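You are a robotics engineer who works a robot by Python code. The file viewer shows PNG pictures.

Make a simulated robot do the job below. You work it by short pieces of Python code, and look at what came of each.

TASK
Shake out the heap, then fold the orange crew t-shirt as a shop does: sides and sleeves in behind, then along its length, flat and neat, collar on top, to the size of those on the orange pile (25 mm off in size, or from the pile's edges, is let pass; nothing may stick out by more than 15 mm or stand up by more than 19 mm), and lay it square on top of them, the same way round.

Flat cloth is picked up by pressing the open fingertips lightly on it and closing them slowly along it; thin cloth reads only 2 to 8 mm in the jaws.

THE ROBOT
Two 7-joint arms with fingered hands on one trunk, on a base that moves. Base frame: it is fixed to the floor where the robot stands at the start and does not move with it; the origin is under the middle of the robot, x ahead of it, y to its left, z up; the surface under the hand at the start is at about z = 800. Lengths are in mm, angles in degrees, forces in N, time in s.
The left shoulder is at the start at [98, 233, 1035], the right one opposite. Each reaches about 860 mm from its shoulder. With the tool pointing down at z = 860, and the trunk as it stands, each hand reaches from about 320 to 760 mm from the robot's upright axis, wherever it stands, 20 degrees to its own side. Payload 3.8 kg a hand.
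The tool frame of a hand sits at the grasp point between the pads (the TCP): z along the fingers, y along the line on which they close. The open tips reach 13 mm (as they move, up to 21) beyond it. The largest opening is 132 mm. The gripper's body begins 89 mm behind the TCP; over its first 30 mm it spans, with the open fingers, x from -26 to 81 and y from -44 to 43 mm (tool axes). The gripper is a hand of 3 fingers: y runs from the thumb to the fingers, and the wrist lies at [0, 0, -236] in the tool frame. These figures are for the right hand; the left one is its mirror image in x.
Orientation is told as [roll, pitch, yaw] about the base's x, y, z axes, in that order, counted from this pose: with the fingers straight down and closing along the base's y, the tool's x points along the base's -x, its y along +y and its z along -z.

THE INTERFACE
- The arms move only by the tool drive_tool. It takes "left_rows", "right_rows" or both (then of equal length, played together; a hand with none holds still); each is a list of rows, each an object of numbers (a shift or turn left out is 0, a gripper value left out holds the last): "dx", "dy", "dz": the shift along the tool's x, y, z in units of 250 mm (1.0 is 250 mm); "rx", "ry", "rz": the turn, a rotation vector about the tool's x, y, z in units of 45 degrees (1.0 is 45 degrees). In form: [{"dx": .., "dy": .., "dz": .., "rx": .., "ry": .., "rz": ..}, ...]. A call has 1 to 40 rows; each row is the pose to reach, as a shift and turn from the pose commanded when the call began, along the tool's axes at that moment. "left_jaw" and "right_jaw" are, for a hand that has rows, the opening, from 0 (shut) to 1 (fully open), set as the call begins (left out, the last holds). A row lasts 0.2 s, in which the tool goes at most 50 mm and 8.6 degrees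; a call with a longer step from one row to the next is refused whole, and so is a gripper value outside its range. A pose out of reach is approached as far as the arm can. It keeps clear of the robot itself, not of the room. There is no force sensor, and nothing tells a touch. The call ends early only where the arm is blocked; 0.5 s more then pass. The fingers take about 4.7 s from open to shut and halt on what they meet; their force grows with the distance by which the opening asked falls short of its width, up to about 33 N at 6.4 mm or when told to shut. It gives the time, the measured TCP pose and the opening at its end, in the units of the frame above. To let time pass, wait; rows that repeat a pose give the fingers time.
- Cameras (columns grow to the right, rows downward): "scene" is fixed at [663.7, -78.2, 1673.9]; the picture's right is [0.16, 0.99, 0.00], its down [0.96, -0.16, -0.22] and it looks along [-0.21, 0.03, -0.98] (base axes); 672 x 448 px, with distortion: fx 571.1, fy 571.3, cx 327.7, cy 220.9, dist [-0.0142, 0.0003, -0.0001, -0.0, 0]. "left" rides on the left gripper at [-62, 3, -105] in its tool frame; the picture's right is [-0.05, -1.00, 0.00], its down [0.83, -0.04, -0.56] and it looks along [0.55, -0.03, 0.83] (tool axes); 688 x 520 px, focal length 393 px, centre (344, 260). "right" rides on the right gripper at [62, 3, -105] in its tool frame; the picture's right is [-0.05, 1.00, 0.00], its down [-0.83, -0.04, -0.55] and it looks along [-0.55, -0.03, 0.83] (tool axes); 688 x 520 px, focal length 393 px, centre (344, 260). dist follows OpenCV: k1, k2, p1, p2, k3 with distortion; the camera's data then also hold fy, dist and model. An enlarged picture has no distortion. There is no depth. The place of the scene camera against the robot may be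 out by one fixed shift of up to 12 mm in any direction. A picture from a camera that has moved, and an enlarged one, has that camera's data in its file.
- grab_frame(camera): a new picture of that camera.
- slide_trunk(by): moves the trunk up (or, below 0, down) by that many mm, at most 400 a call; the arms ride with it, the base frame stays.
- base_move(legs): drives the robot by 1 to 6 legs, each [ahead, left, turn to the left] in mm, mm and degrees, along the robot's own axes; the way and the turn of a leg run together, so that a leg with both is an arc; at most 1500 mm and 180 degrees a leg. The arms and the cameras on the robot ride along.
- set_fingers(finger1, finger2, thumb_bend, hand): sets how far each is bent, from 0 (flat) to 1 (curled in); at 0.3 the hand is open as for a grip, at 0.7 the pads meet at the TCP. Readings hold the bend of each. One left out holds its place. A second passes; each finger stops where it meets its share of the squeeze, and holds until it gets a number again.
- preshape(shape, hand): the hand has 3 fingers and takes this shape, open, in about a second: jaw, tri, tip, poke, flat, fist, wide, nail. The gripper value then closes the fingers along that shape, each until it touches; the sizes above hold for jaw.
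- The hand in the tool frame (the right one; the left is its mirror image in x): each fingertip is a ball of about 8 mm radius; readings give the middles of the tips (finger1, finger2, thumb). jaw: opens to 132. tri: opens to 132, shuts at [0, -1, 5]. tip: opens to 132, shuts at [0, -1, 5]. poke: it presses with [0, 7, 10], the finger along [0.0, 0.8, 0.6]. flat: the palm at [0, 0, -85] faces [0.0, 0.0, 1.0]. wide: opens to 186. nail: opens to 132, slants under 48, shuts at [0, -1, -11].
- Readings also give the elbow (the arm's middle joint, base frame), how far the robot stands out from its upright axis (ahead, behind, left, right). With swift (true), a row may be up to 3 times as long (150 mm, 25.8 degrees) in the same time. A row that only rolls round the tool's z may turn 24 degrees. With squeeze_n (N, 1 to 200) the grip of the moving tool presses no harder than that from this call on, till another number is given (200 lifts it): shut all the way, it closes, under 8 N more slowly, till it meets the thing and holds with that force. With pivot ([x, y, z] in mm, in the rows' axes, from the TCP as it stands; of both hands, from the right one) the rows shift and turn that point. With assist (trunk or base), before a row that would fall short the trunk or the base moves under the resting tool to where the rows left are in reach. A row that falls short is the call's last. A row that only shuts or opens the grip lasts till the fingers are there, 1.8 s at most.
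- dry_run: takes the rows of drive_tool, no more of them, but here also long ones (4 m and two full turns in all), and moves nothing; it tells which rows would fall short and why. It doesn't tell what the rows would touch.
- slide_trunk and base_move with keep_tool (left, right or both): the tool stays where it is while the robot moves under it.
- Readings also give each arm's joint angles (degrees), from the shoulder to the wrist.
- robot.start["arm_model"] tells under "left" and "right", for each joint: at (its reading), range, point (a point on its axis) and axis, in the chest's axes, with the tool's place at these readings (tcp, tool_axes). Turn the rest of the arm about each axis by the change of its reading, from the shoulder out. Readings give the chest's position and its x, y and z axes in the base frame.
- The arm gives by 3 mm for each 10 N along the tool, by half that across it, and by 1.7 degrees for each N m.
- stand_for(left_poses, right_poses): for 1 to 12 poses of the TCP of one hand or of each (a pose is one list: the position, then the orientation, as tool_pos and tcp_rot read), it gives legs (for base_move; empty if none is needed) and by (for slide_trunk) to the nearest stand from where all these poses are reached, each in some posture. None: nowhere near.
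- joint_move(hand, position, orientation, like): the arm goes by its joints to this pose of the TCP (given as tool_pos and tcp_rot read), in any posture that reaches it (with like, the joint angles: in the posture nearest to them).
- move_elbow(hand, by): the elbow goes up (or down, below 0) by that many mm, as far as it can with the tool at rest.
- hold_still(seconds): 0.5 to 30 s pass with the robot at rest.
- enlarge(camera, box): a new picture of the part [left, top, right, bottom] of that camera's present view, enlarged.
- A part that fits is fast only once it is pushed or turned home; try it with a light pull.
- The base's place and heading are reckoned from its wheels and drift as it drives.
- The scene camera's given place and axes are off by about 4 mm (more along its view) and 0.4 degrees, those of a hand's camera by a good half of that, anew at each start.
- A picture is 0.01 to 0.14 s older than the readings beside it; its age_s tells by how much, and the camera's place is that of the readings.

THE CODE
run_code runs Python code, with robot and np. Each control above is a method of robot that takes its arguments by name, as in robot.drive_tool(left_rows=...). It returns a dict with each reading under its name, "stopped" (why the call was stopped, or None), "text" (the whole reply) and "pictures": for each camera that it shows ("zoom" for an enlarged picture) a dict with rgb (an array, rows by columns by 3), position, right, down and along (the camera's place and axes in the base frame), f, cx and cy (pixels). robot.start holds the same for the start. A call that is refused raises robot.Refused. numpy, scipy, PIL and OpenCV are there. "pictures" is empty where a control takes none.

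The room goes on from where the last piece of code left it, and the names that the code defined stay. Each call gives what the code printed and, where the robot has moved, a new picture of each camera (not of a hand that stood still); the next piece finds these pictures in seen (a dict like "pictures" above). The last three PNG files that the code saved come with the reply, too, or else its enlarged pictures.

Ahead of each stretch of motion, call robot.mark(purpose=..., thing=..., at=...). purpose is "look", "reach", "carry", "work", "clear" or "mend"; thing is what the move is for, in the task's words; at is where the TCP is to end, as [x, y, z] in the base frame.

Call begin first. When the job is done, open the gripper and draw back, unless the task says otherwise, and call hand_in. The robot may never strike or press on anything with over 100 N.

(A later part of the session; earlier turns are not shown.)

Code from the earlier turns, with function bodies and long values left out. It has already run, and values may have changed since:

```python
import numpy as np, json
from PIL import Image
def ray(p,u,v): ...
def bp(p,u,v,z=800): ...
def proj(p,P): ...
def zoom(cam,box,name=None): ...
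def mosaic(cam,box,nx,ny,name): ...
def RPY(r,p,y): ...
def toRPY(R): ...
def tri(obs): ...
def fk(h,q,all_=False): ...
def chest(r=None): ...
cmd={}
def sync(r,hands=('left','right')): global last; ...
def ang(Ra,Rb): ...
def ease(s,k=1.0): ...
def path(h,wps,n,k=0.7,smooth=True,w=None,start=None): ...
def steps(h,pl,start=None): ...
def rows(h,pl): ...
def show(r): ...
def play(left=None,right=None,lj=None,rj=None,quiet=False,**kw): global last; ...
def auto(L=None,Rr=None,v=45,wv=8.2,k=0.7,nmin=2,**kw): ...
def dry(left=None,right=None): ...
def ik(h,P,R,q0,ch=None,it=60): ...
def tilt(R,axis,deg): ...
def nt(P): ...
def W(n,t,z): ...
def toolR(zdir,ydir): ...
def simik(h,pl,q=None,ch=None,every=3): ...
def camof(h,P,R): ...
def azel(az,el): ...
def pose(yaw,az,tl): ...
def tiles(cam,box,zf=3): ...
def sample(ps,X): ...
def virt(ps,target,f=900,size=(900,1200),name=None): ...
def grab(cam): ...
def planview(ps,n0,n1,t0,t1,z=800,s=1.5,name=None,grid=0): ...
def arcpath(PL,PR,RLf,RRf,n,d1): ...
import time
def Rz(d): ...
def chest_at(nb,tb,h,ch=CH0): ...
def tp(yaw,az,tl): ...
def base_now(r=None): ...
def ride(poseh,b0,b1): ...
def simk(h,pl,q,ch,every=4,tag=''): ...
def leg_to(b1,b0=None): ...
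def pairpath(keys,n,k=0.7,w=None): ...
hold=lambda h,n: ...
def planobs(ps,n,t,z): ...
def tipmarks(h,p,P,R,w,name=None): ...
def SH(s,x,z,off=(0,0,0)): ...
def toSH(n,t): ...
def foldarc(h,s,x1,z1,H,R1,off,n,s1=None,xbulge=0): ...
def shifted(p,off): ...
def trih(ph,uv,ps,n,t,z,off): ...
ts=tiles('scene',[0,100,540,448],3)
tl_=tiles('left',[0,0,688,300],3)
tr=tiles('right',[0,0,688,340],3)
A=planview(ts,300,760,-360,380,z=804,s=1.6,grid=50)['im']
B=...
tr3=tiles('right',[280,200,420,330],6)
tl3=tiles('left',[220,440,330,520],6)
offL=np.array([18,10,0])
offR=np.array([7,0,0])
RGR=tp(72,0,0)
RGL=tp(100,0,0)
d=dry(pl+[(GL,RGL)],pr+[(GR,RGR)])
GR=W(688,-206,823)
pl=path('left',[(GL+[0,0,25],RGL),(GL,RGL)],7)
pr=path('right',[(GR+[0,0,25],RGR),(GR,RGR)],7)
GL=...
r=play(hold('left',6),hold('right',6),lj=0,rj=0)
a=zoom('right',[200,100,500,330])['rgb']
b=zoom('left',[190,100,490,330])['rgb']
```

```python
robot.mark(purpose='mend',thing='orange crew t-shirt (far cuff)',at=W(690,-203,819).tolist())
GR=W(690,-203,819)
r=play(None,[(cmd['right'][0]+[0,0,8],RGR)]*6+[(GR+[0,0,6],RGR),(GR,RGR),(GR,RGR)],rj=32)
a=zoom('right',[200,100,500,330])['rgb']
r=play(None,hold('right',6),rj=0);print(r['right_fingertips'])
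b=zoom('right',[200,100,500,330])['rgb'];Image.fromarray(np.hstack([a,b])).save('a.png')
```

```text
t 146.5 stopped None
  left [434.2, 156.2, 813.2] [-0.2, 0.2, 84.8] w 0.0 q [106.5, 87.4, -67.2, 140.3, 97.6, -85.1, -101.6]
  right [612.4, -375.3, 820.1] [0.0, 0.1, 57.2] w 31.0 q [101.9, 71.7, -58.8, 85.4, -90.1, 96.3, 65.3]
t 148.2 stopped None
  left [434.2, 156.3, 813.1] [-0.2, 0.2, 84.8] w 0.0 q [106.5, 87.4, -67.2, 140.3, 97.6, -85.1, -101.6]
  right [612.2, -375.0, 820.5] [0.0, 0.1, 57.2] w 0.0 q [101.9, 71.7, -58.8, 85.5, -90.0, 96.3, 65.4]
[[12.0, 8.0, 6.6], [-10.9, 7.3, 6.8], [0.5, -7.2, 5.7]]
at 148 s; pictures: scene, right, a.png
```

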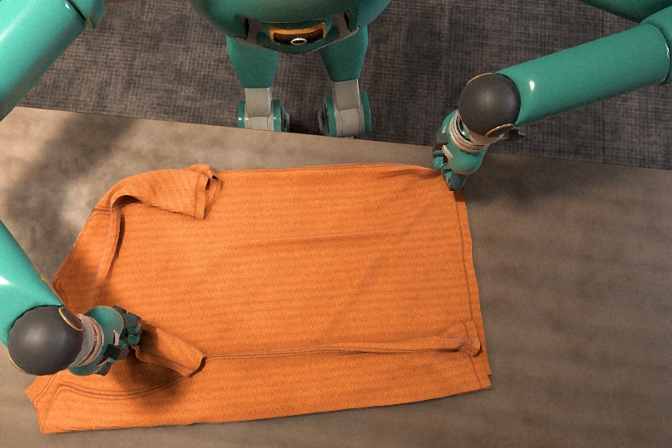

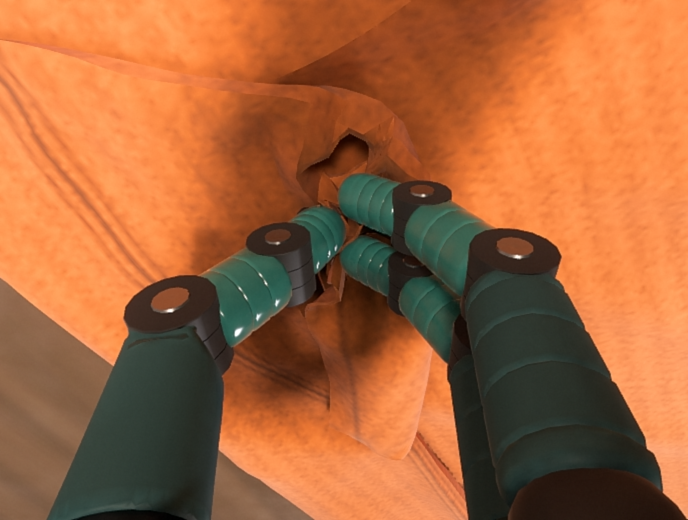

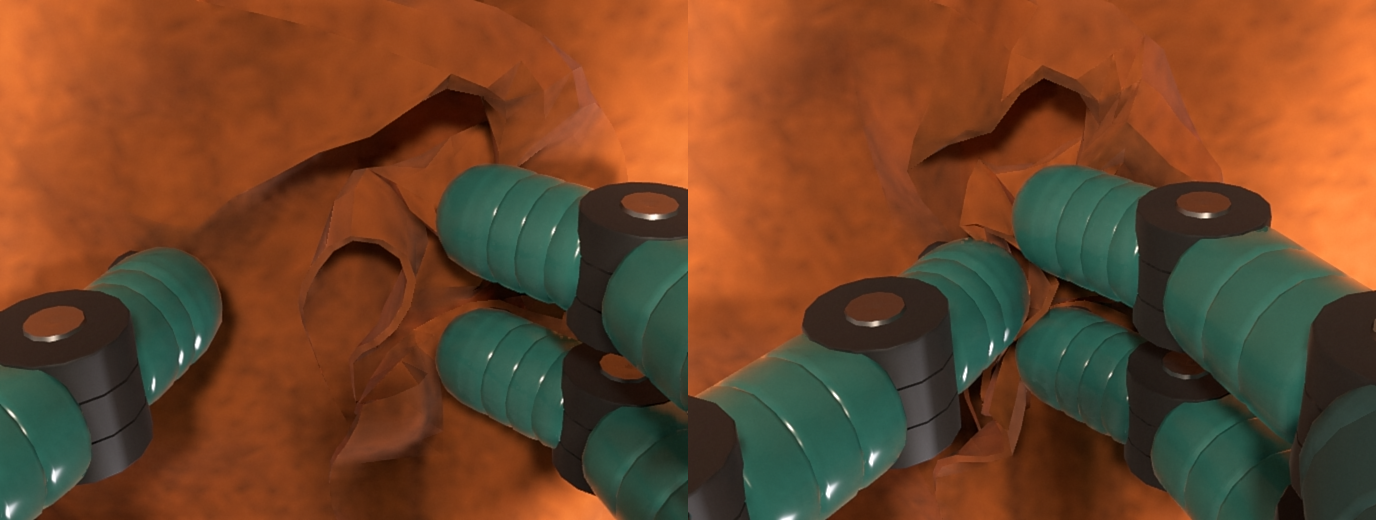

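```python
robot.mark(purpose='work',thing='orange crew t-shirt: turn the far cuff out flat',at=W(615,-175,826).tolist())
pr=path('right',[(W(684,-201,840),RGR),(W(662,-193,856),RGR)],5,k=0.4)
r=play(None,pr);print(r['right_fingertips'])
zoom('right',[150,50,550,400],'a.png');zoom('scene',[50,260,250,420],'b.png');
```

```text
t 150.1 stopped None
  left [434.3, 156.2, 813.1] [-0.2, 0.2, 84.8] w 0.0 q [106.5, 87.4, -67.2, 140.3, 97.6, -85.1, -101.6]
  right [588.5, -358.3, 856.3] [-0.1, 0.1, 57.1] w 0.0 q [104.1, 74.2, -56.8, 92.3, -87.0, 100.0, 71.0]
[[12.5, -5.4, -0.1], [-11.5, 5.4, 5.7], [0.0, 0.9, 1.0]]
at 150 s; pictures: scene, right, a.png, b.png
```

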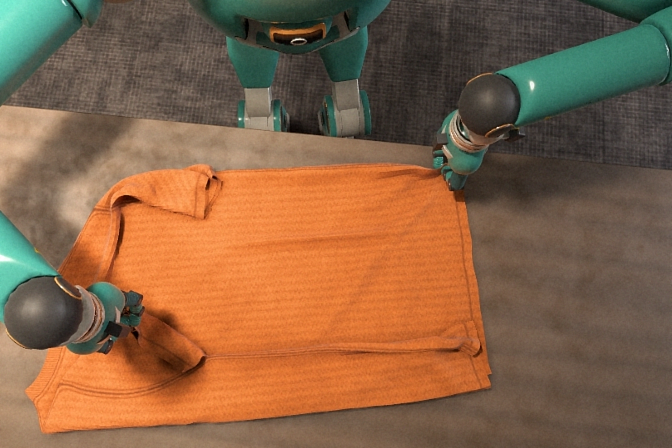

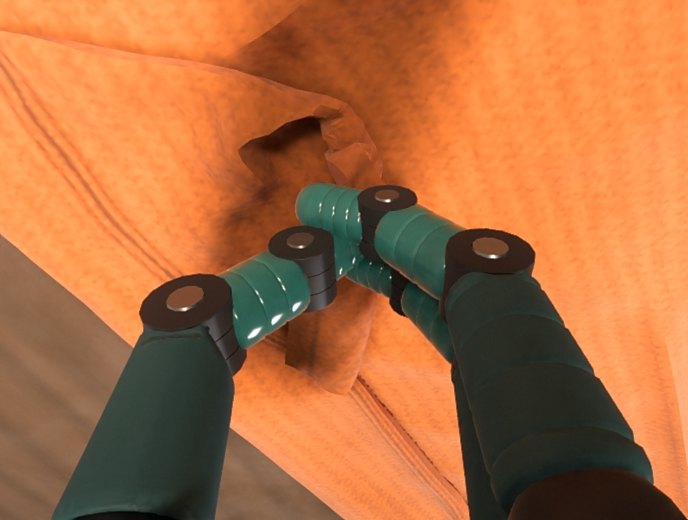

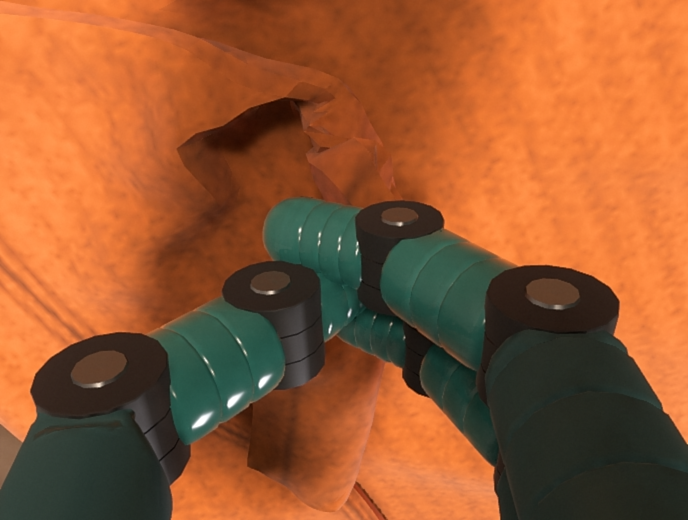

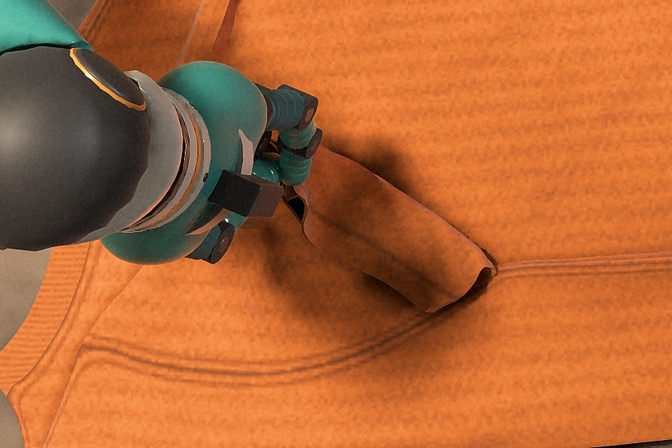

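```python
pr=path('right',[(W(630,-186,850),RGR),(W(603,-180,828),tp(72,0,10))],6,k=0.4)
r=play(None,pr);print(r['right_fingertips'])
zoom('right',[100,20,500,420],'a.png');zoom('scene',[50,260,250,420],'b.png');
```

```text
t 151.7 stopped None
  left [434.3, 156.3, 813.1] [-0.2, 0.2, 84.8] w 0.0 q [106.5, 87.4, -67.2, 140.3, 97.6, -85.1, -101.6]
  right [534.8, -330.0, 828.2] [-9.6, -3.2, 57.1] w 0.0 q [97.1, 82.3, -55.1, 117.9, -93.9, 90.2, 87.6]
[[12.5, -5.4, -0.1], [-11.5, 5.4, 5.7], [0.4, 1.8, 0.9]]
at 152 s; pictures: scene, right, a.png, b.png
```

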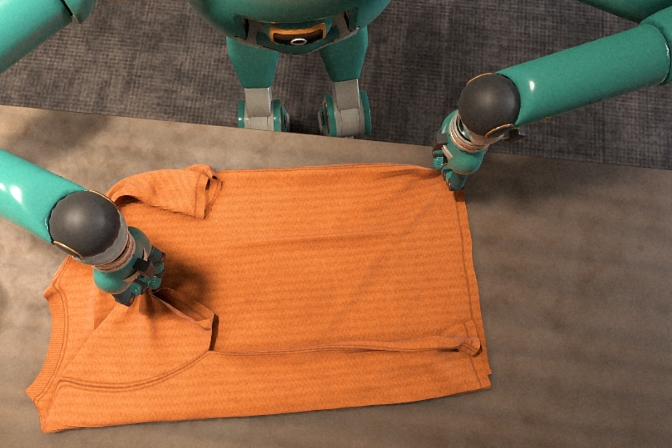

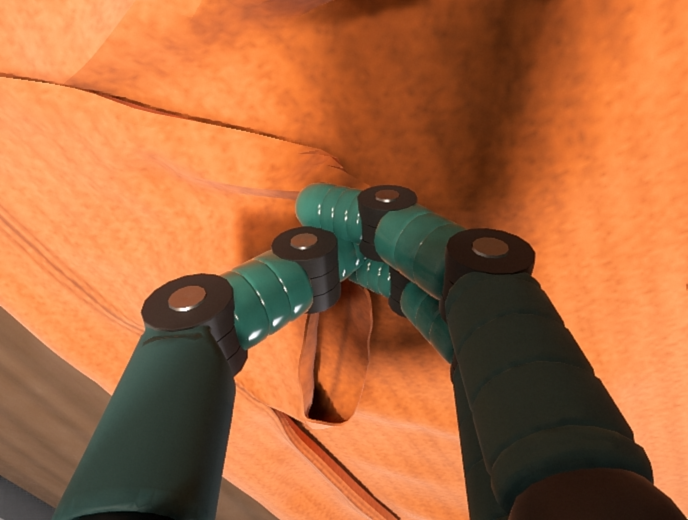

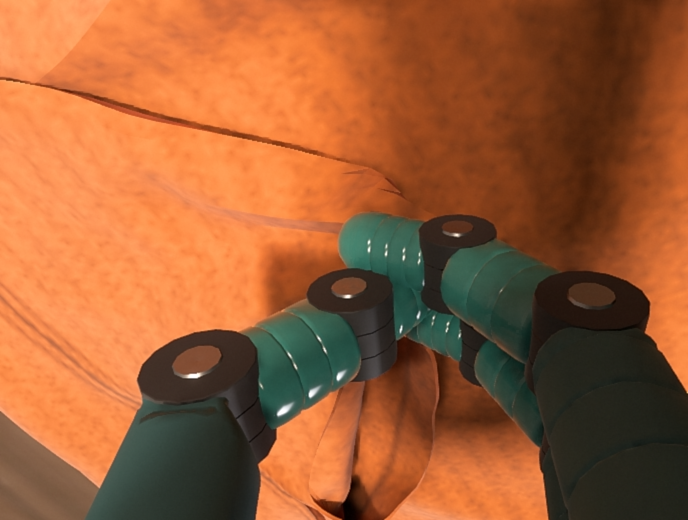

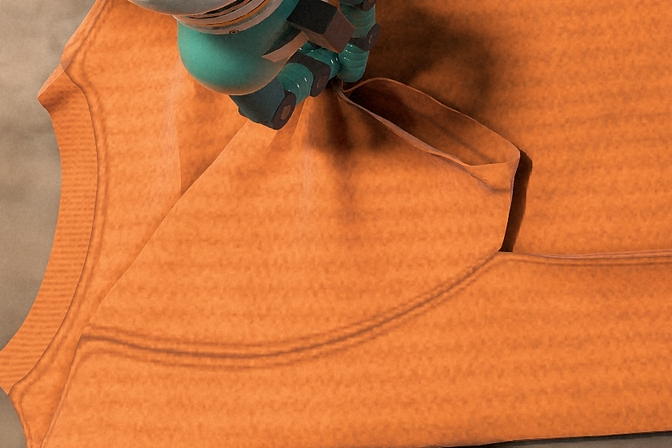

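```python
GR=W(450,-127,821);RGR=tp(172,0,0)
pr=hold('right',3)+path('right',[(W(596,-178,865),tp(85,0,5)),(GR+[0,0,62],RGR)],16,k=0.5,w=[1,4])
print(steps('right',pr));d=dry(None,pr+[(GR,RGR)])
if 'every row' in d['text']:
    robot.mark(purpose='reach',thing='orange crew t-shirt (near cuff)',at=GR.tolist())
    r=play(None,pr,rj=30)
    za=zoom('right',[200,30,500,260]);tipmarks('right',za,GR,RGR,30,'a.png')
    zoom('scene',[50,260,250,420],'b.png');zl=zoom('left',[260,420,400,520],'c.png')
```

```text
(np.float64(17.214713134820837), np.float64(8.48072624222498))
every row is in reach
right fingertips at the last pose, as now bent (base frame): [[415.0, -239.0, 821.0], [388.0, -239.0, 815.0], [401.0, -241.0, 820.0]]
t 157.7 stopped None
  left [434.3, 156.2, 813.1] [-0.2, 0.2, 84.8] w 0.0 q [106.3, 87.2, -67.4, 140.3, 97.2, -85.0, -101.6]
  right [401.0, -239.8, 883.2] [0.1, 0.0, 156.9] w 30.1 q [105.1, 76.6, -47.8, 135.6, -72.6, 100.9, 14.3]
at 158 s; pictures: scene, right, a.png, b.png, c.png
```

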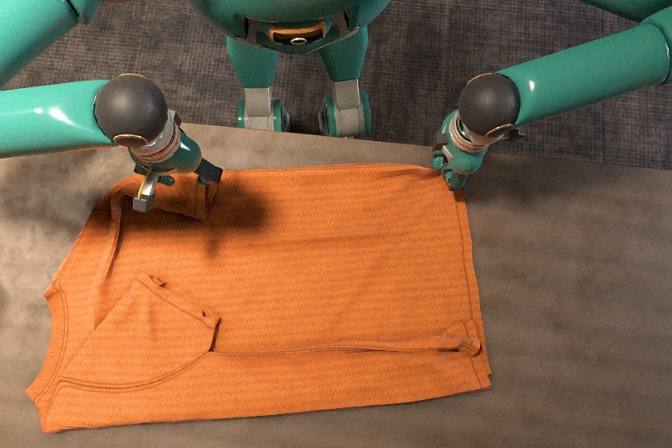

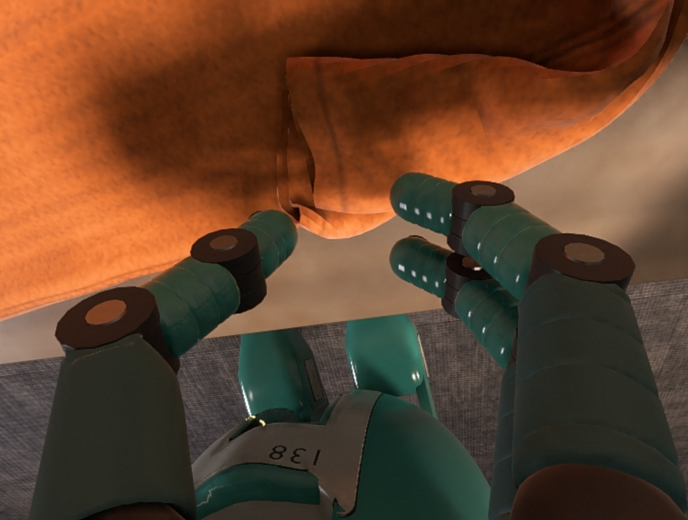

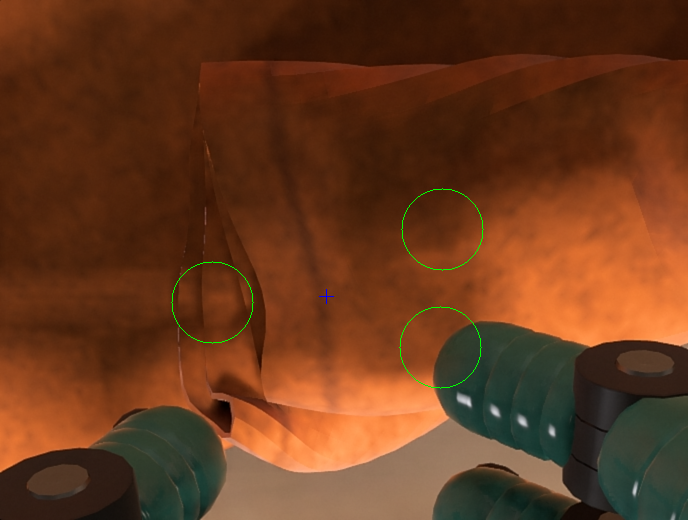

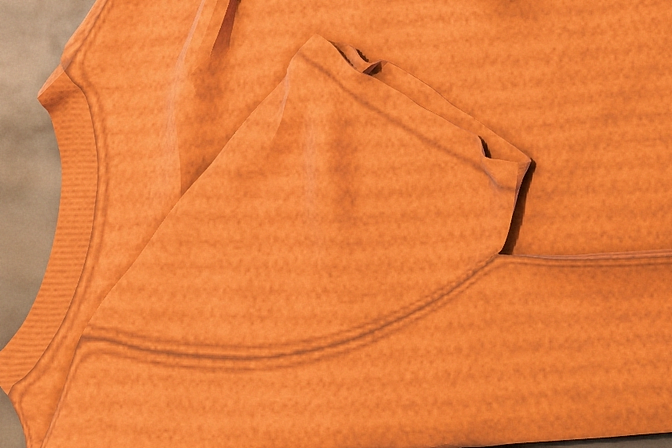

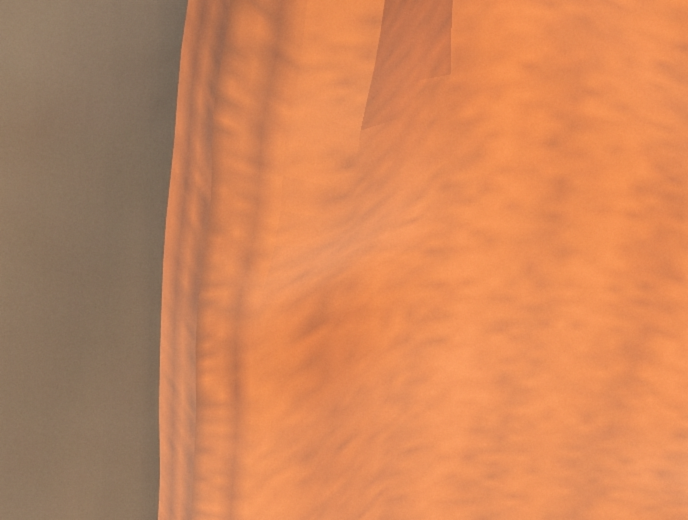

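```python
GR=W(449,-124,821)
pr=path('right',[(GR+[0,0,25],RGR),(GR,RGR)],7)
r=play(None,pr)
a=zoom('right',[200,100,500,330])['rgb']
r=play(None,hold('right',6),rj=0);print(r['right_fingertips'])
b=zoom('right',[200,100,500,330])['rgb'];Image.fromarray(np.hstack([a,b])).save('a.png')
```

```text
t 159.5 stopped None
  left [434.3, 156.3, 813.1] [-0.2, 0.2, 84.8] w 0.0 q [106.2, 87.3, -67.4, 140.3, 97.3, -85.0, -101.6]
  right [400.4, -236.2, 821.5] [0.0, 0.0, 157.2] w 30.1 q [97.2, 74.8, -52.0, 138.4, -83.4, 96.3, 14.6]
t 161.4 stopped None
  left [434.3, 156.2, 813.1] [-0.2, 0.2, 84.8] w 0.0 q [106.2, 87.3, -67.4, 140.3, 97.3, -85.0, -101.6]
  right [400.4, -236.4, 822.0] [0.1, 0.0, 157.2] w 0.0 q [97.2, 74.9, -52.0, 138.4, -83.3, 96.4, 14.6]
[[12.2, 5.1, 7.4], [-11.4, 6.1, 6.8], [-1.0, -8.2, 6.2]]
at 162 s; pictures: scene, right, a.png
```

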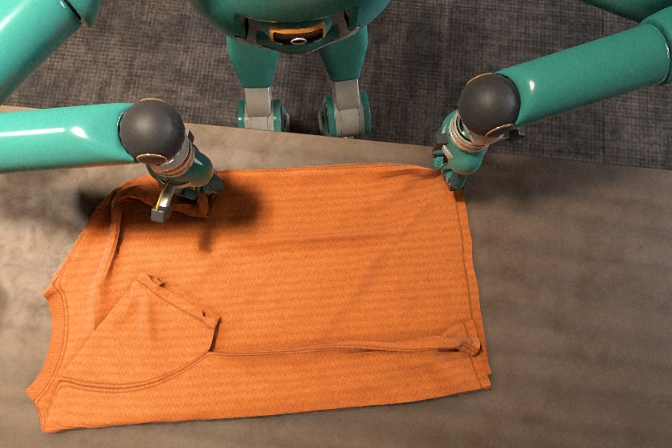

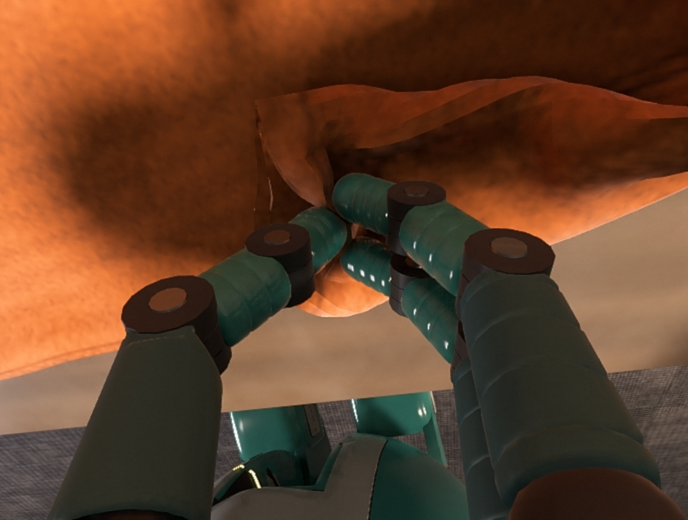

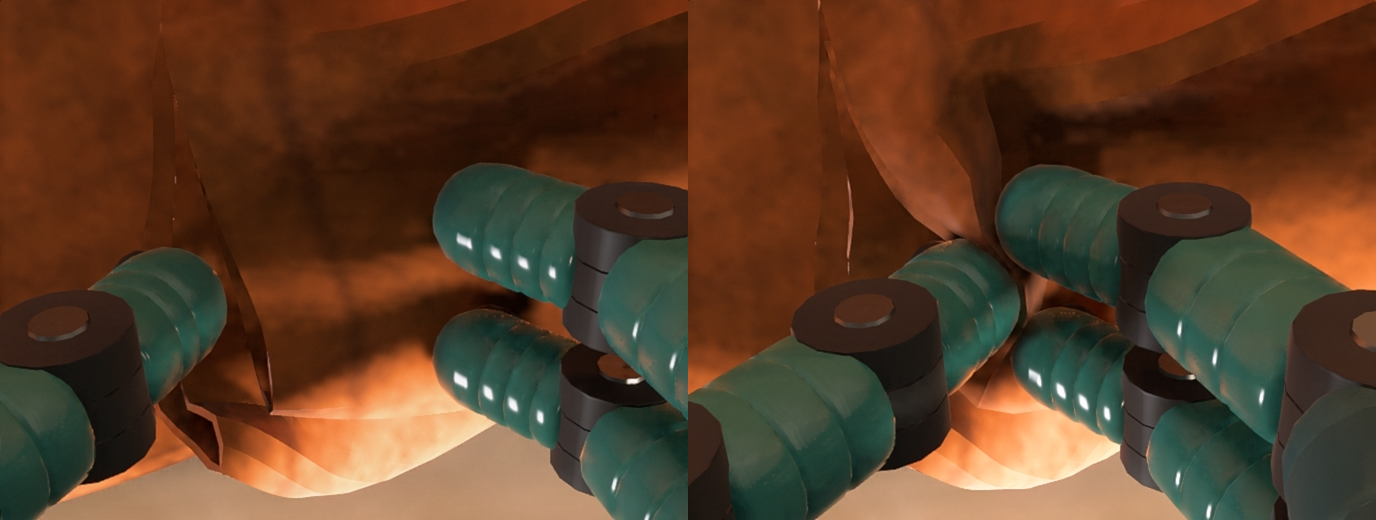

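```python
pr=path('right',[(W(432,-138,868),tp(190,0,0)),(SH(498,-312,915,offR),tp(235,180,14))],11,k=0.5,w=[1,2])
print(steps('right',pr));d=dry(None,pr)
if 'every row' in d['text']:
    robot.mark(purpose='work',thing='orange crew t-shirt: open the near sleeve',at=pr[-1][0].tolist())
    r=play(None,pr);print(r['right_fingertips'])
    ts=tiles('scene',[0,80,540,448],3)
    pv=planview(ts,250,870,-400,400,z=806,s=1.65,name='a.png',grid=50)
```

```text
(np.float64(20.533912056070626), np.float64(8.001397629226993))
every row is in reach
right fingertips at the last pose, as now bent (base frame): [[303.0, -310.0, 908.0], [287.0, -328.0, 911.0], [290.0, -313.0, 912.0]]
t 164.9 stopped None
  left [434.3, 156.2, 813.1] [-0.1, 0.2, 84.8] w 0.0 q [106.2, 87.2, -67.4, 140.3, 97.2, -84.9, -101.6]
  right [293.3, -316.5, 914.7] [-11.6, -8.1, -139.2] w 0.0 q [89.3, 105.9, -30.9, 141.4, -47.5, 97.7, -67.7]
[[12.0, 0.2, 5.1], [-11.7, 5.4, 5.2], [-0.4, -3.9, 2.8]]
at 165 s; pictures: scene, right, a.png
```

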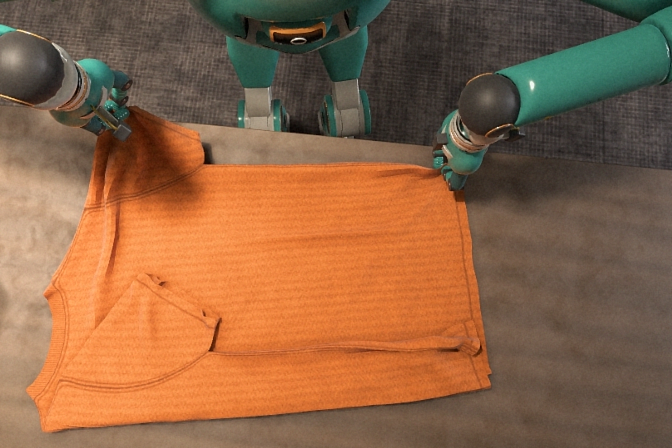

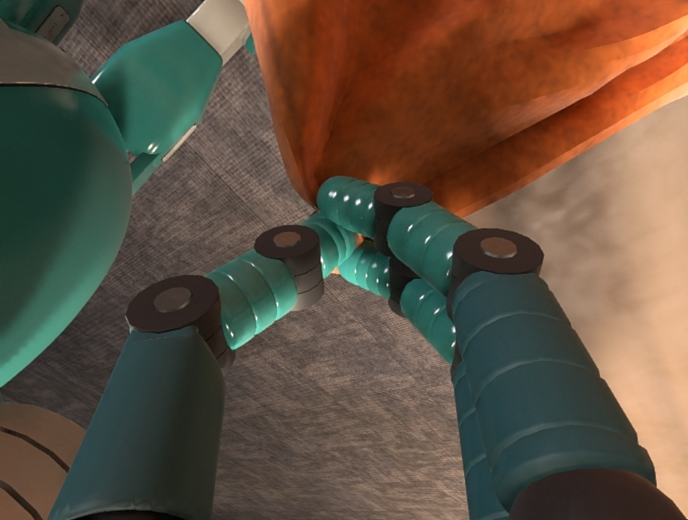

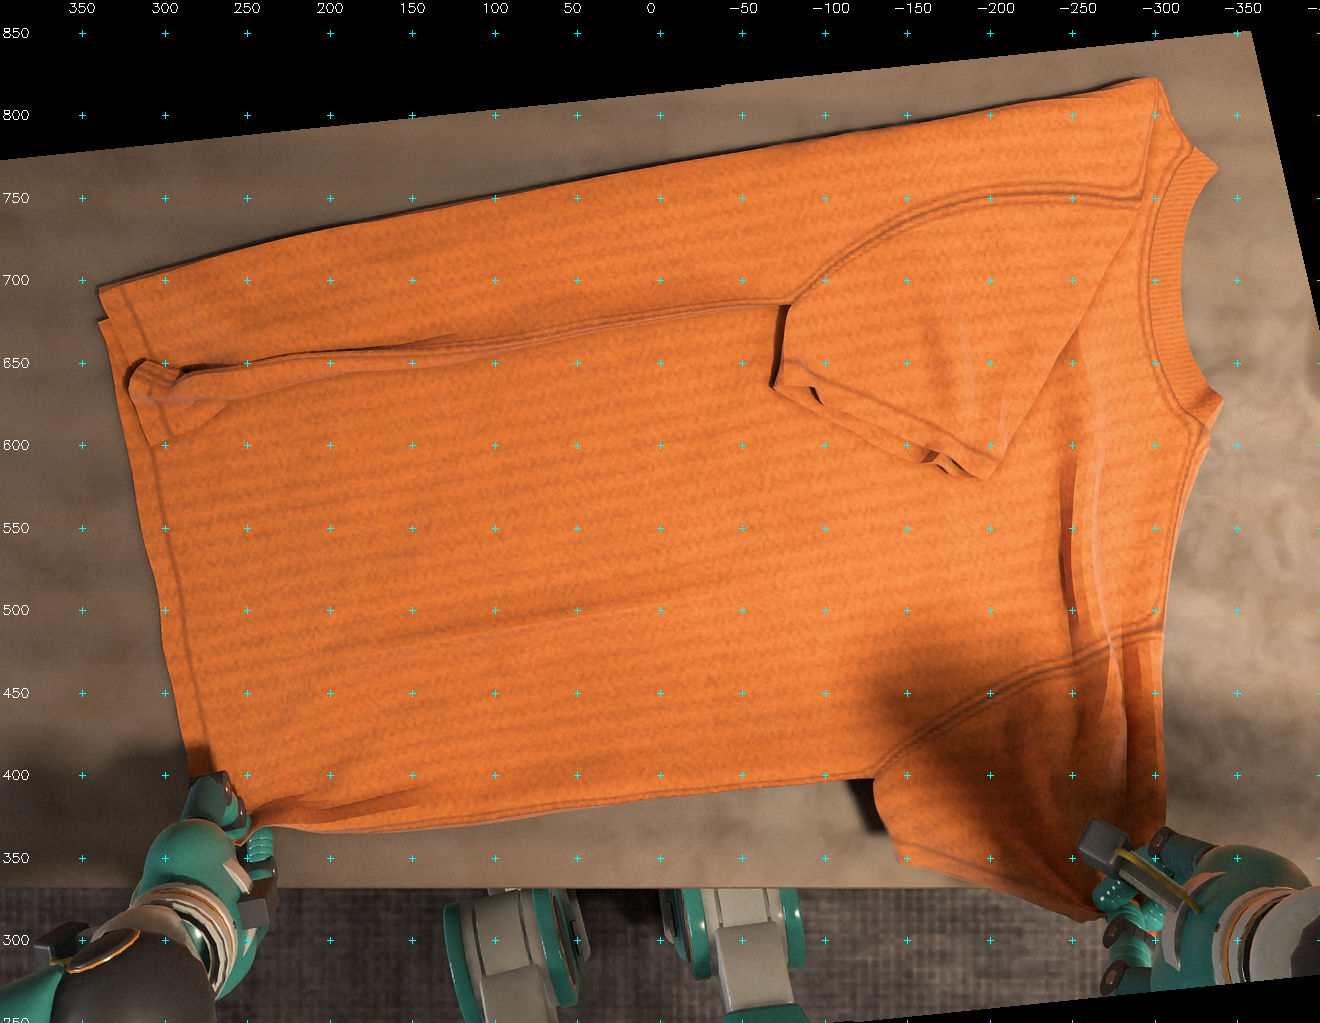

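```python
c0=np.array([570,314.]);th=np.radians(11.3)
print(toSH(*(nt(cmd['left'][0])-offL)[:2]),toSH(*(nt(cmd['right'][0])-offR)[:2]))
n=17
pl=foldarc('left',18,-85,827,50,tp(100,190,28),offL,n)
pr=path('right',[(SH(492,-235,965,offR),tp(246,180,10)),(SH(485,-130,972,offR),tp(258,180,5)),(SH(478,-20,925,offR),tp(270,0,0)),(SH(474,40,832,offR),tp(280,0,0))],n,k=0.5)
print(steps('left',pl),steps('right',pr));d=dry(pl,pr)
if 'every row' in d['text']:
    robot.mark(purpose='work',thing='orange crew t-shirt: fold the near side and sleeve in',at=pr[-1][0].tolist())
    r=play(pl,pr)
    ts=tiles('scene',[0,100,540,448],3)
    pv=planview(ts,350,870,-380,400,z=806,s=1.7,name='a.png',grid=50)
```

```text
[  17.9 -216.7] [ 491.7 -313.3]
(np.float64(15.287857236129604), np.float64(2.0573987380419316)) (np.float64(33.18490533814475), np.float64(3.8464413995957023))
every row is in reach
left fingertips at the last pose, as now bent (base frame): [[562.0, 160.0, 824.0], [560.0, 136.0, 824.0], [571.0, 147.0, 821.0]]
right fingertips at the last pose, as now bent (base frame): [[648.0, -310.0, 827.0], [651.0, -335.0, 827.0], [643.0, -322.0, 829.0]]
t 169.0 stopped None
  left [565.5, 147.8, 827.2] [28.0, -0.1, 85.0] w 0.0 q [113.9, 63.0, -77.4, 81.8, 115.1, -106.9, -133.1]
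  right [646.7, -322.7, 832.5] [-0.1, 0.2, -95.2] w 0.0 q [112.2, 63.6, -69.3, 77.3, -86.9, 94.1, -140.4]
at 169 s; pictures: scene, right, left, a.png
```

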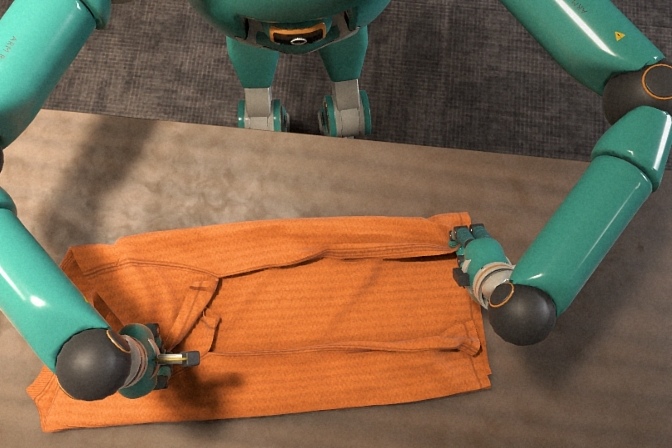

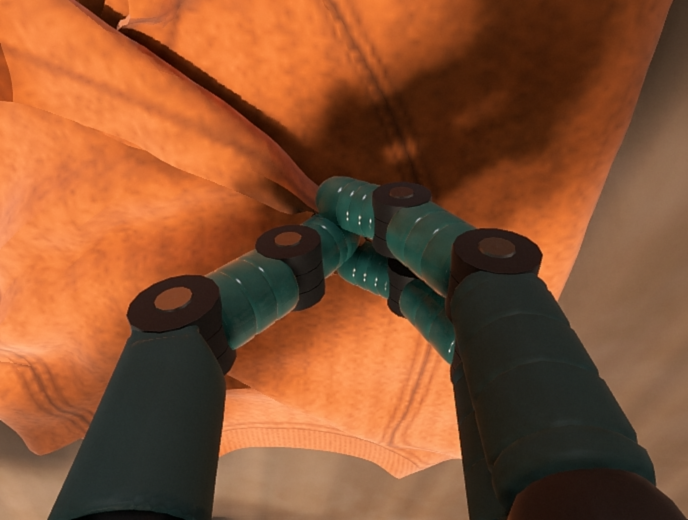

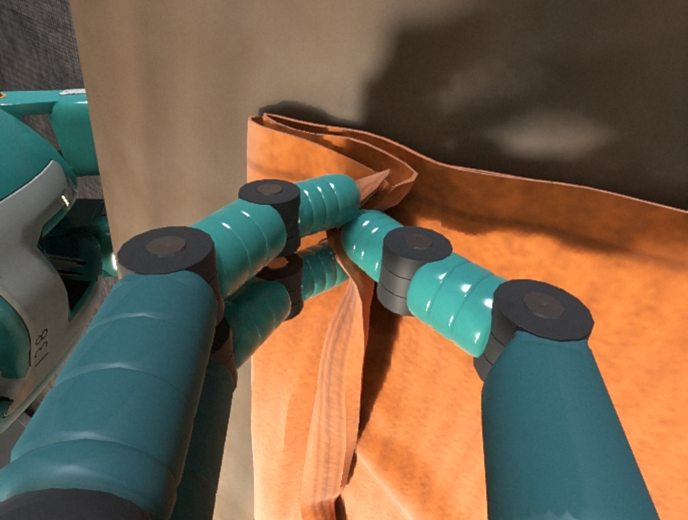

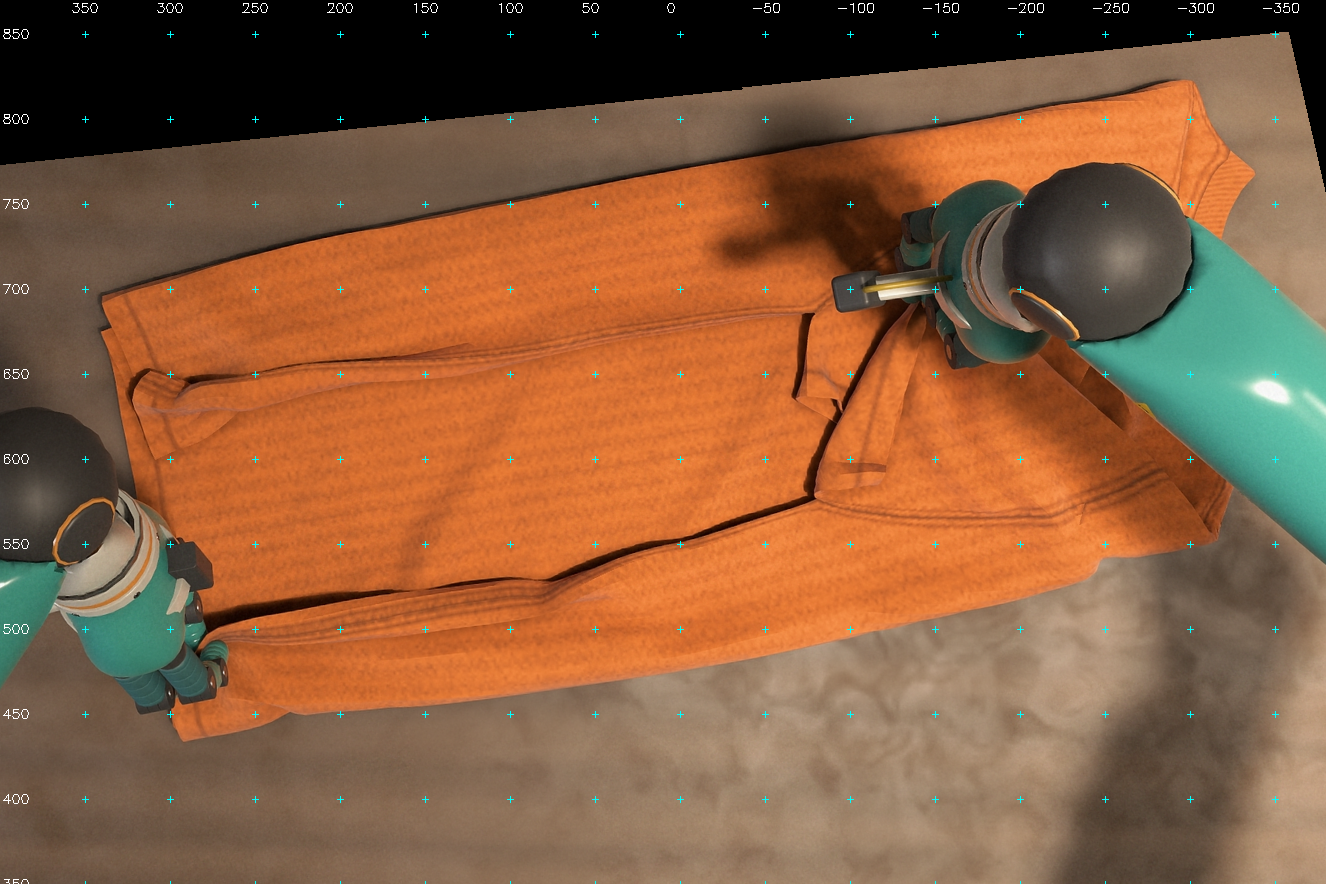

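```python
robot.mark(purpose='clear',thing='orange crew t-shirt',at=SH(600,60,960,offR).tolist())
pl=hold('left',4)+path('left',[(SH(15,-78,865,offL),tp(100,190,20)),(SH(-10,-60,950,offL),tp(100,190,0))],10)
pr=hold('right',4)+path('right',[(SH(476,48,872,offR),tp(278,0,0)),(SH(600,40,960,offR),tp(225,0,0))],10)
print(steps('right',pr));d=dry(pl,pr)
if 'every row' in d['text']:
    r=play(pl,pr,lj=34,rj=34);time.sleep(1)
    ts=tiles('scene',[0,100,540,448],3)
    pv=planview(ts,350,870,-380,400,z=806,s=1.7,name='a.png',grid=50)
```

```text
(np.float64(23.8327139574414), np.float64(8.01929708536763))
every row is in reach
left fingertips at the last pose, as now bent (base frame): [[591.0, 187.0, 945.0], [588.0, 163.0, 945.0], [600.0, 174.0, 947.0]]
right fingertips at the last pose, as now bent (base frame): [[650.0, -442.0, 955.0], [631.0, -458.0, 955.0], [638.0, -446.0, 957.0]]
t 172.9 stopped None
  left [592.0, 174.8, 950.2] [-0.1, 0.1, 84.9] w 34.8 q [125.0, 78.1, -69.6, 98.6, 106.5, -102.5, -128.5]
  right [639.0, -448.6, 960.5] [-0.1, 0.1, -150.2] w 35.6 q [124.2, 71.7, -69.9, 60.5, -84.7, 107.3, -106.3]
at 173 s; pictures: scene, right, left, a.png
```

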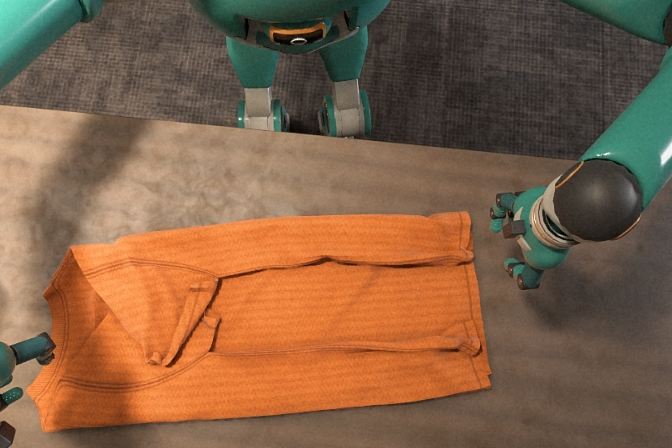

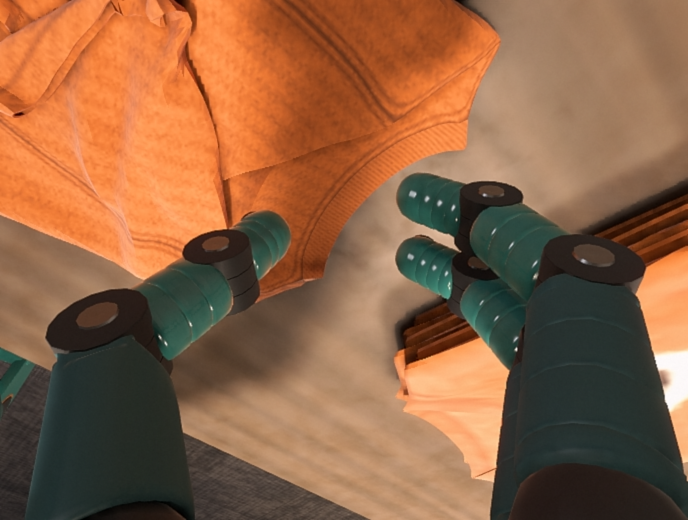

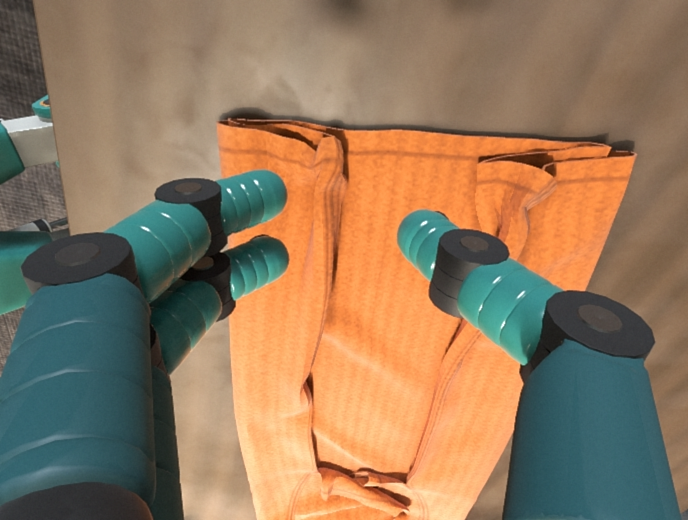

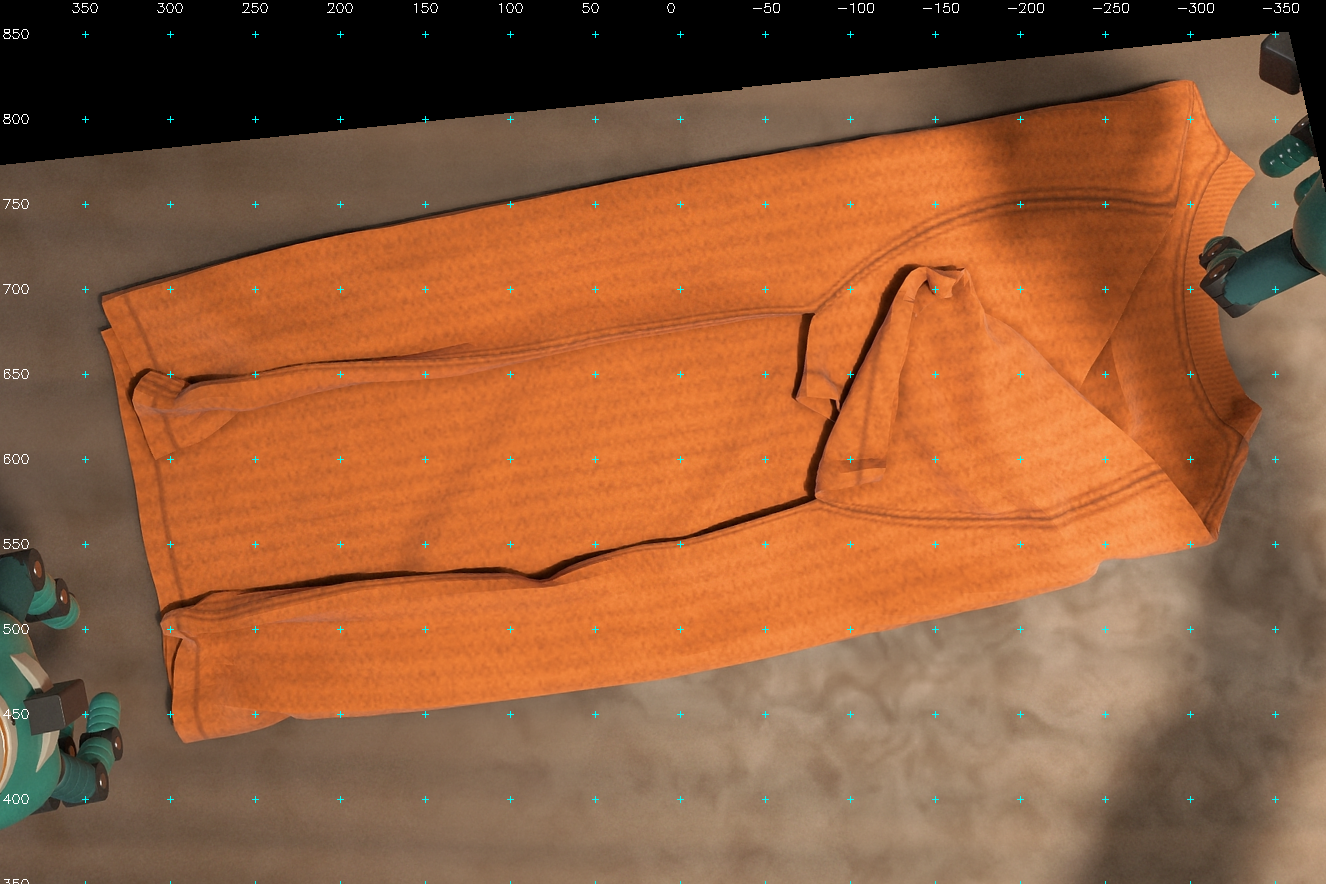

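```python
t6=tiles('scene',[20,220,240,440],6)
planview(t6,490,850,-380,-60,z=810,s=3.4,name='a.png',grid=50)
tr=tiles('right',[0,100,340,330],4)
V14=virt(tr,W(590,-260,810),f=1500,size=(1200,800),name='b.png')
trp=tiles('right',[380,170,688,490],4)
planview(trp,500,960,-720,-380,z=855,s=2.4,name='c.png',grid=50);
```

```text
at 173 s; pictures: a.png, b.png, c.png
```

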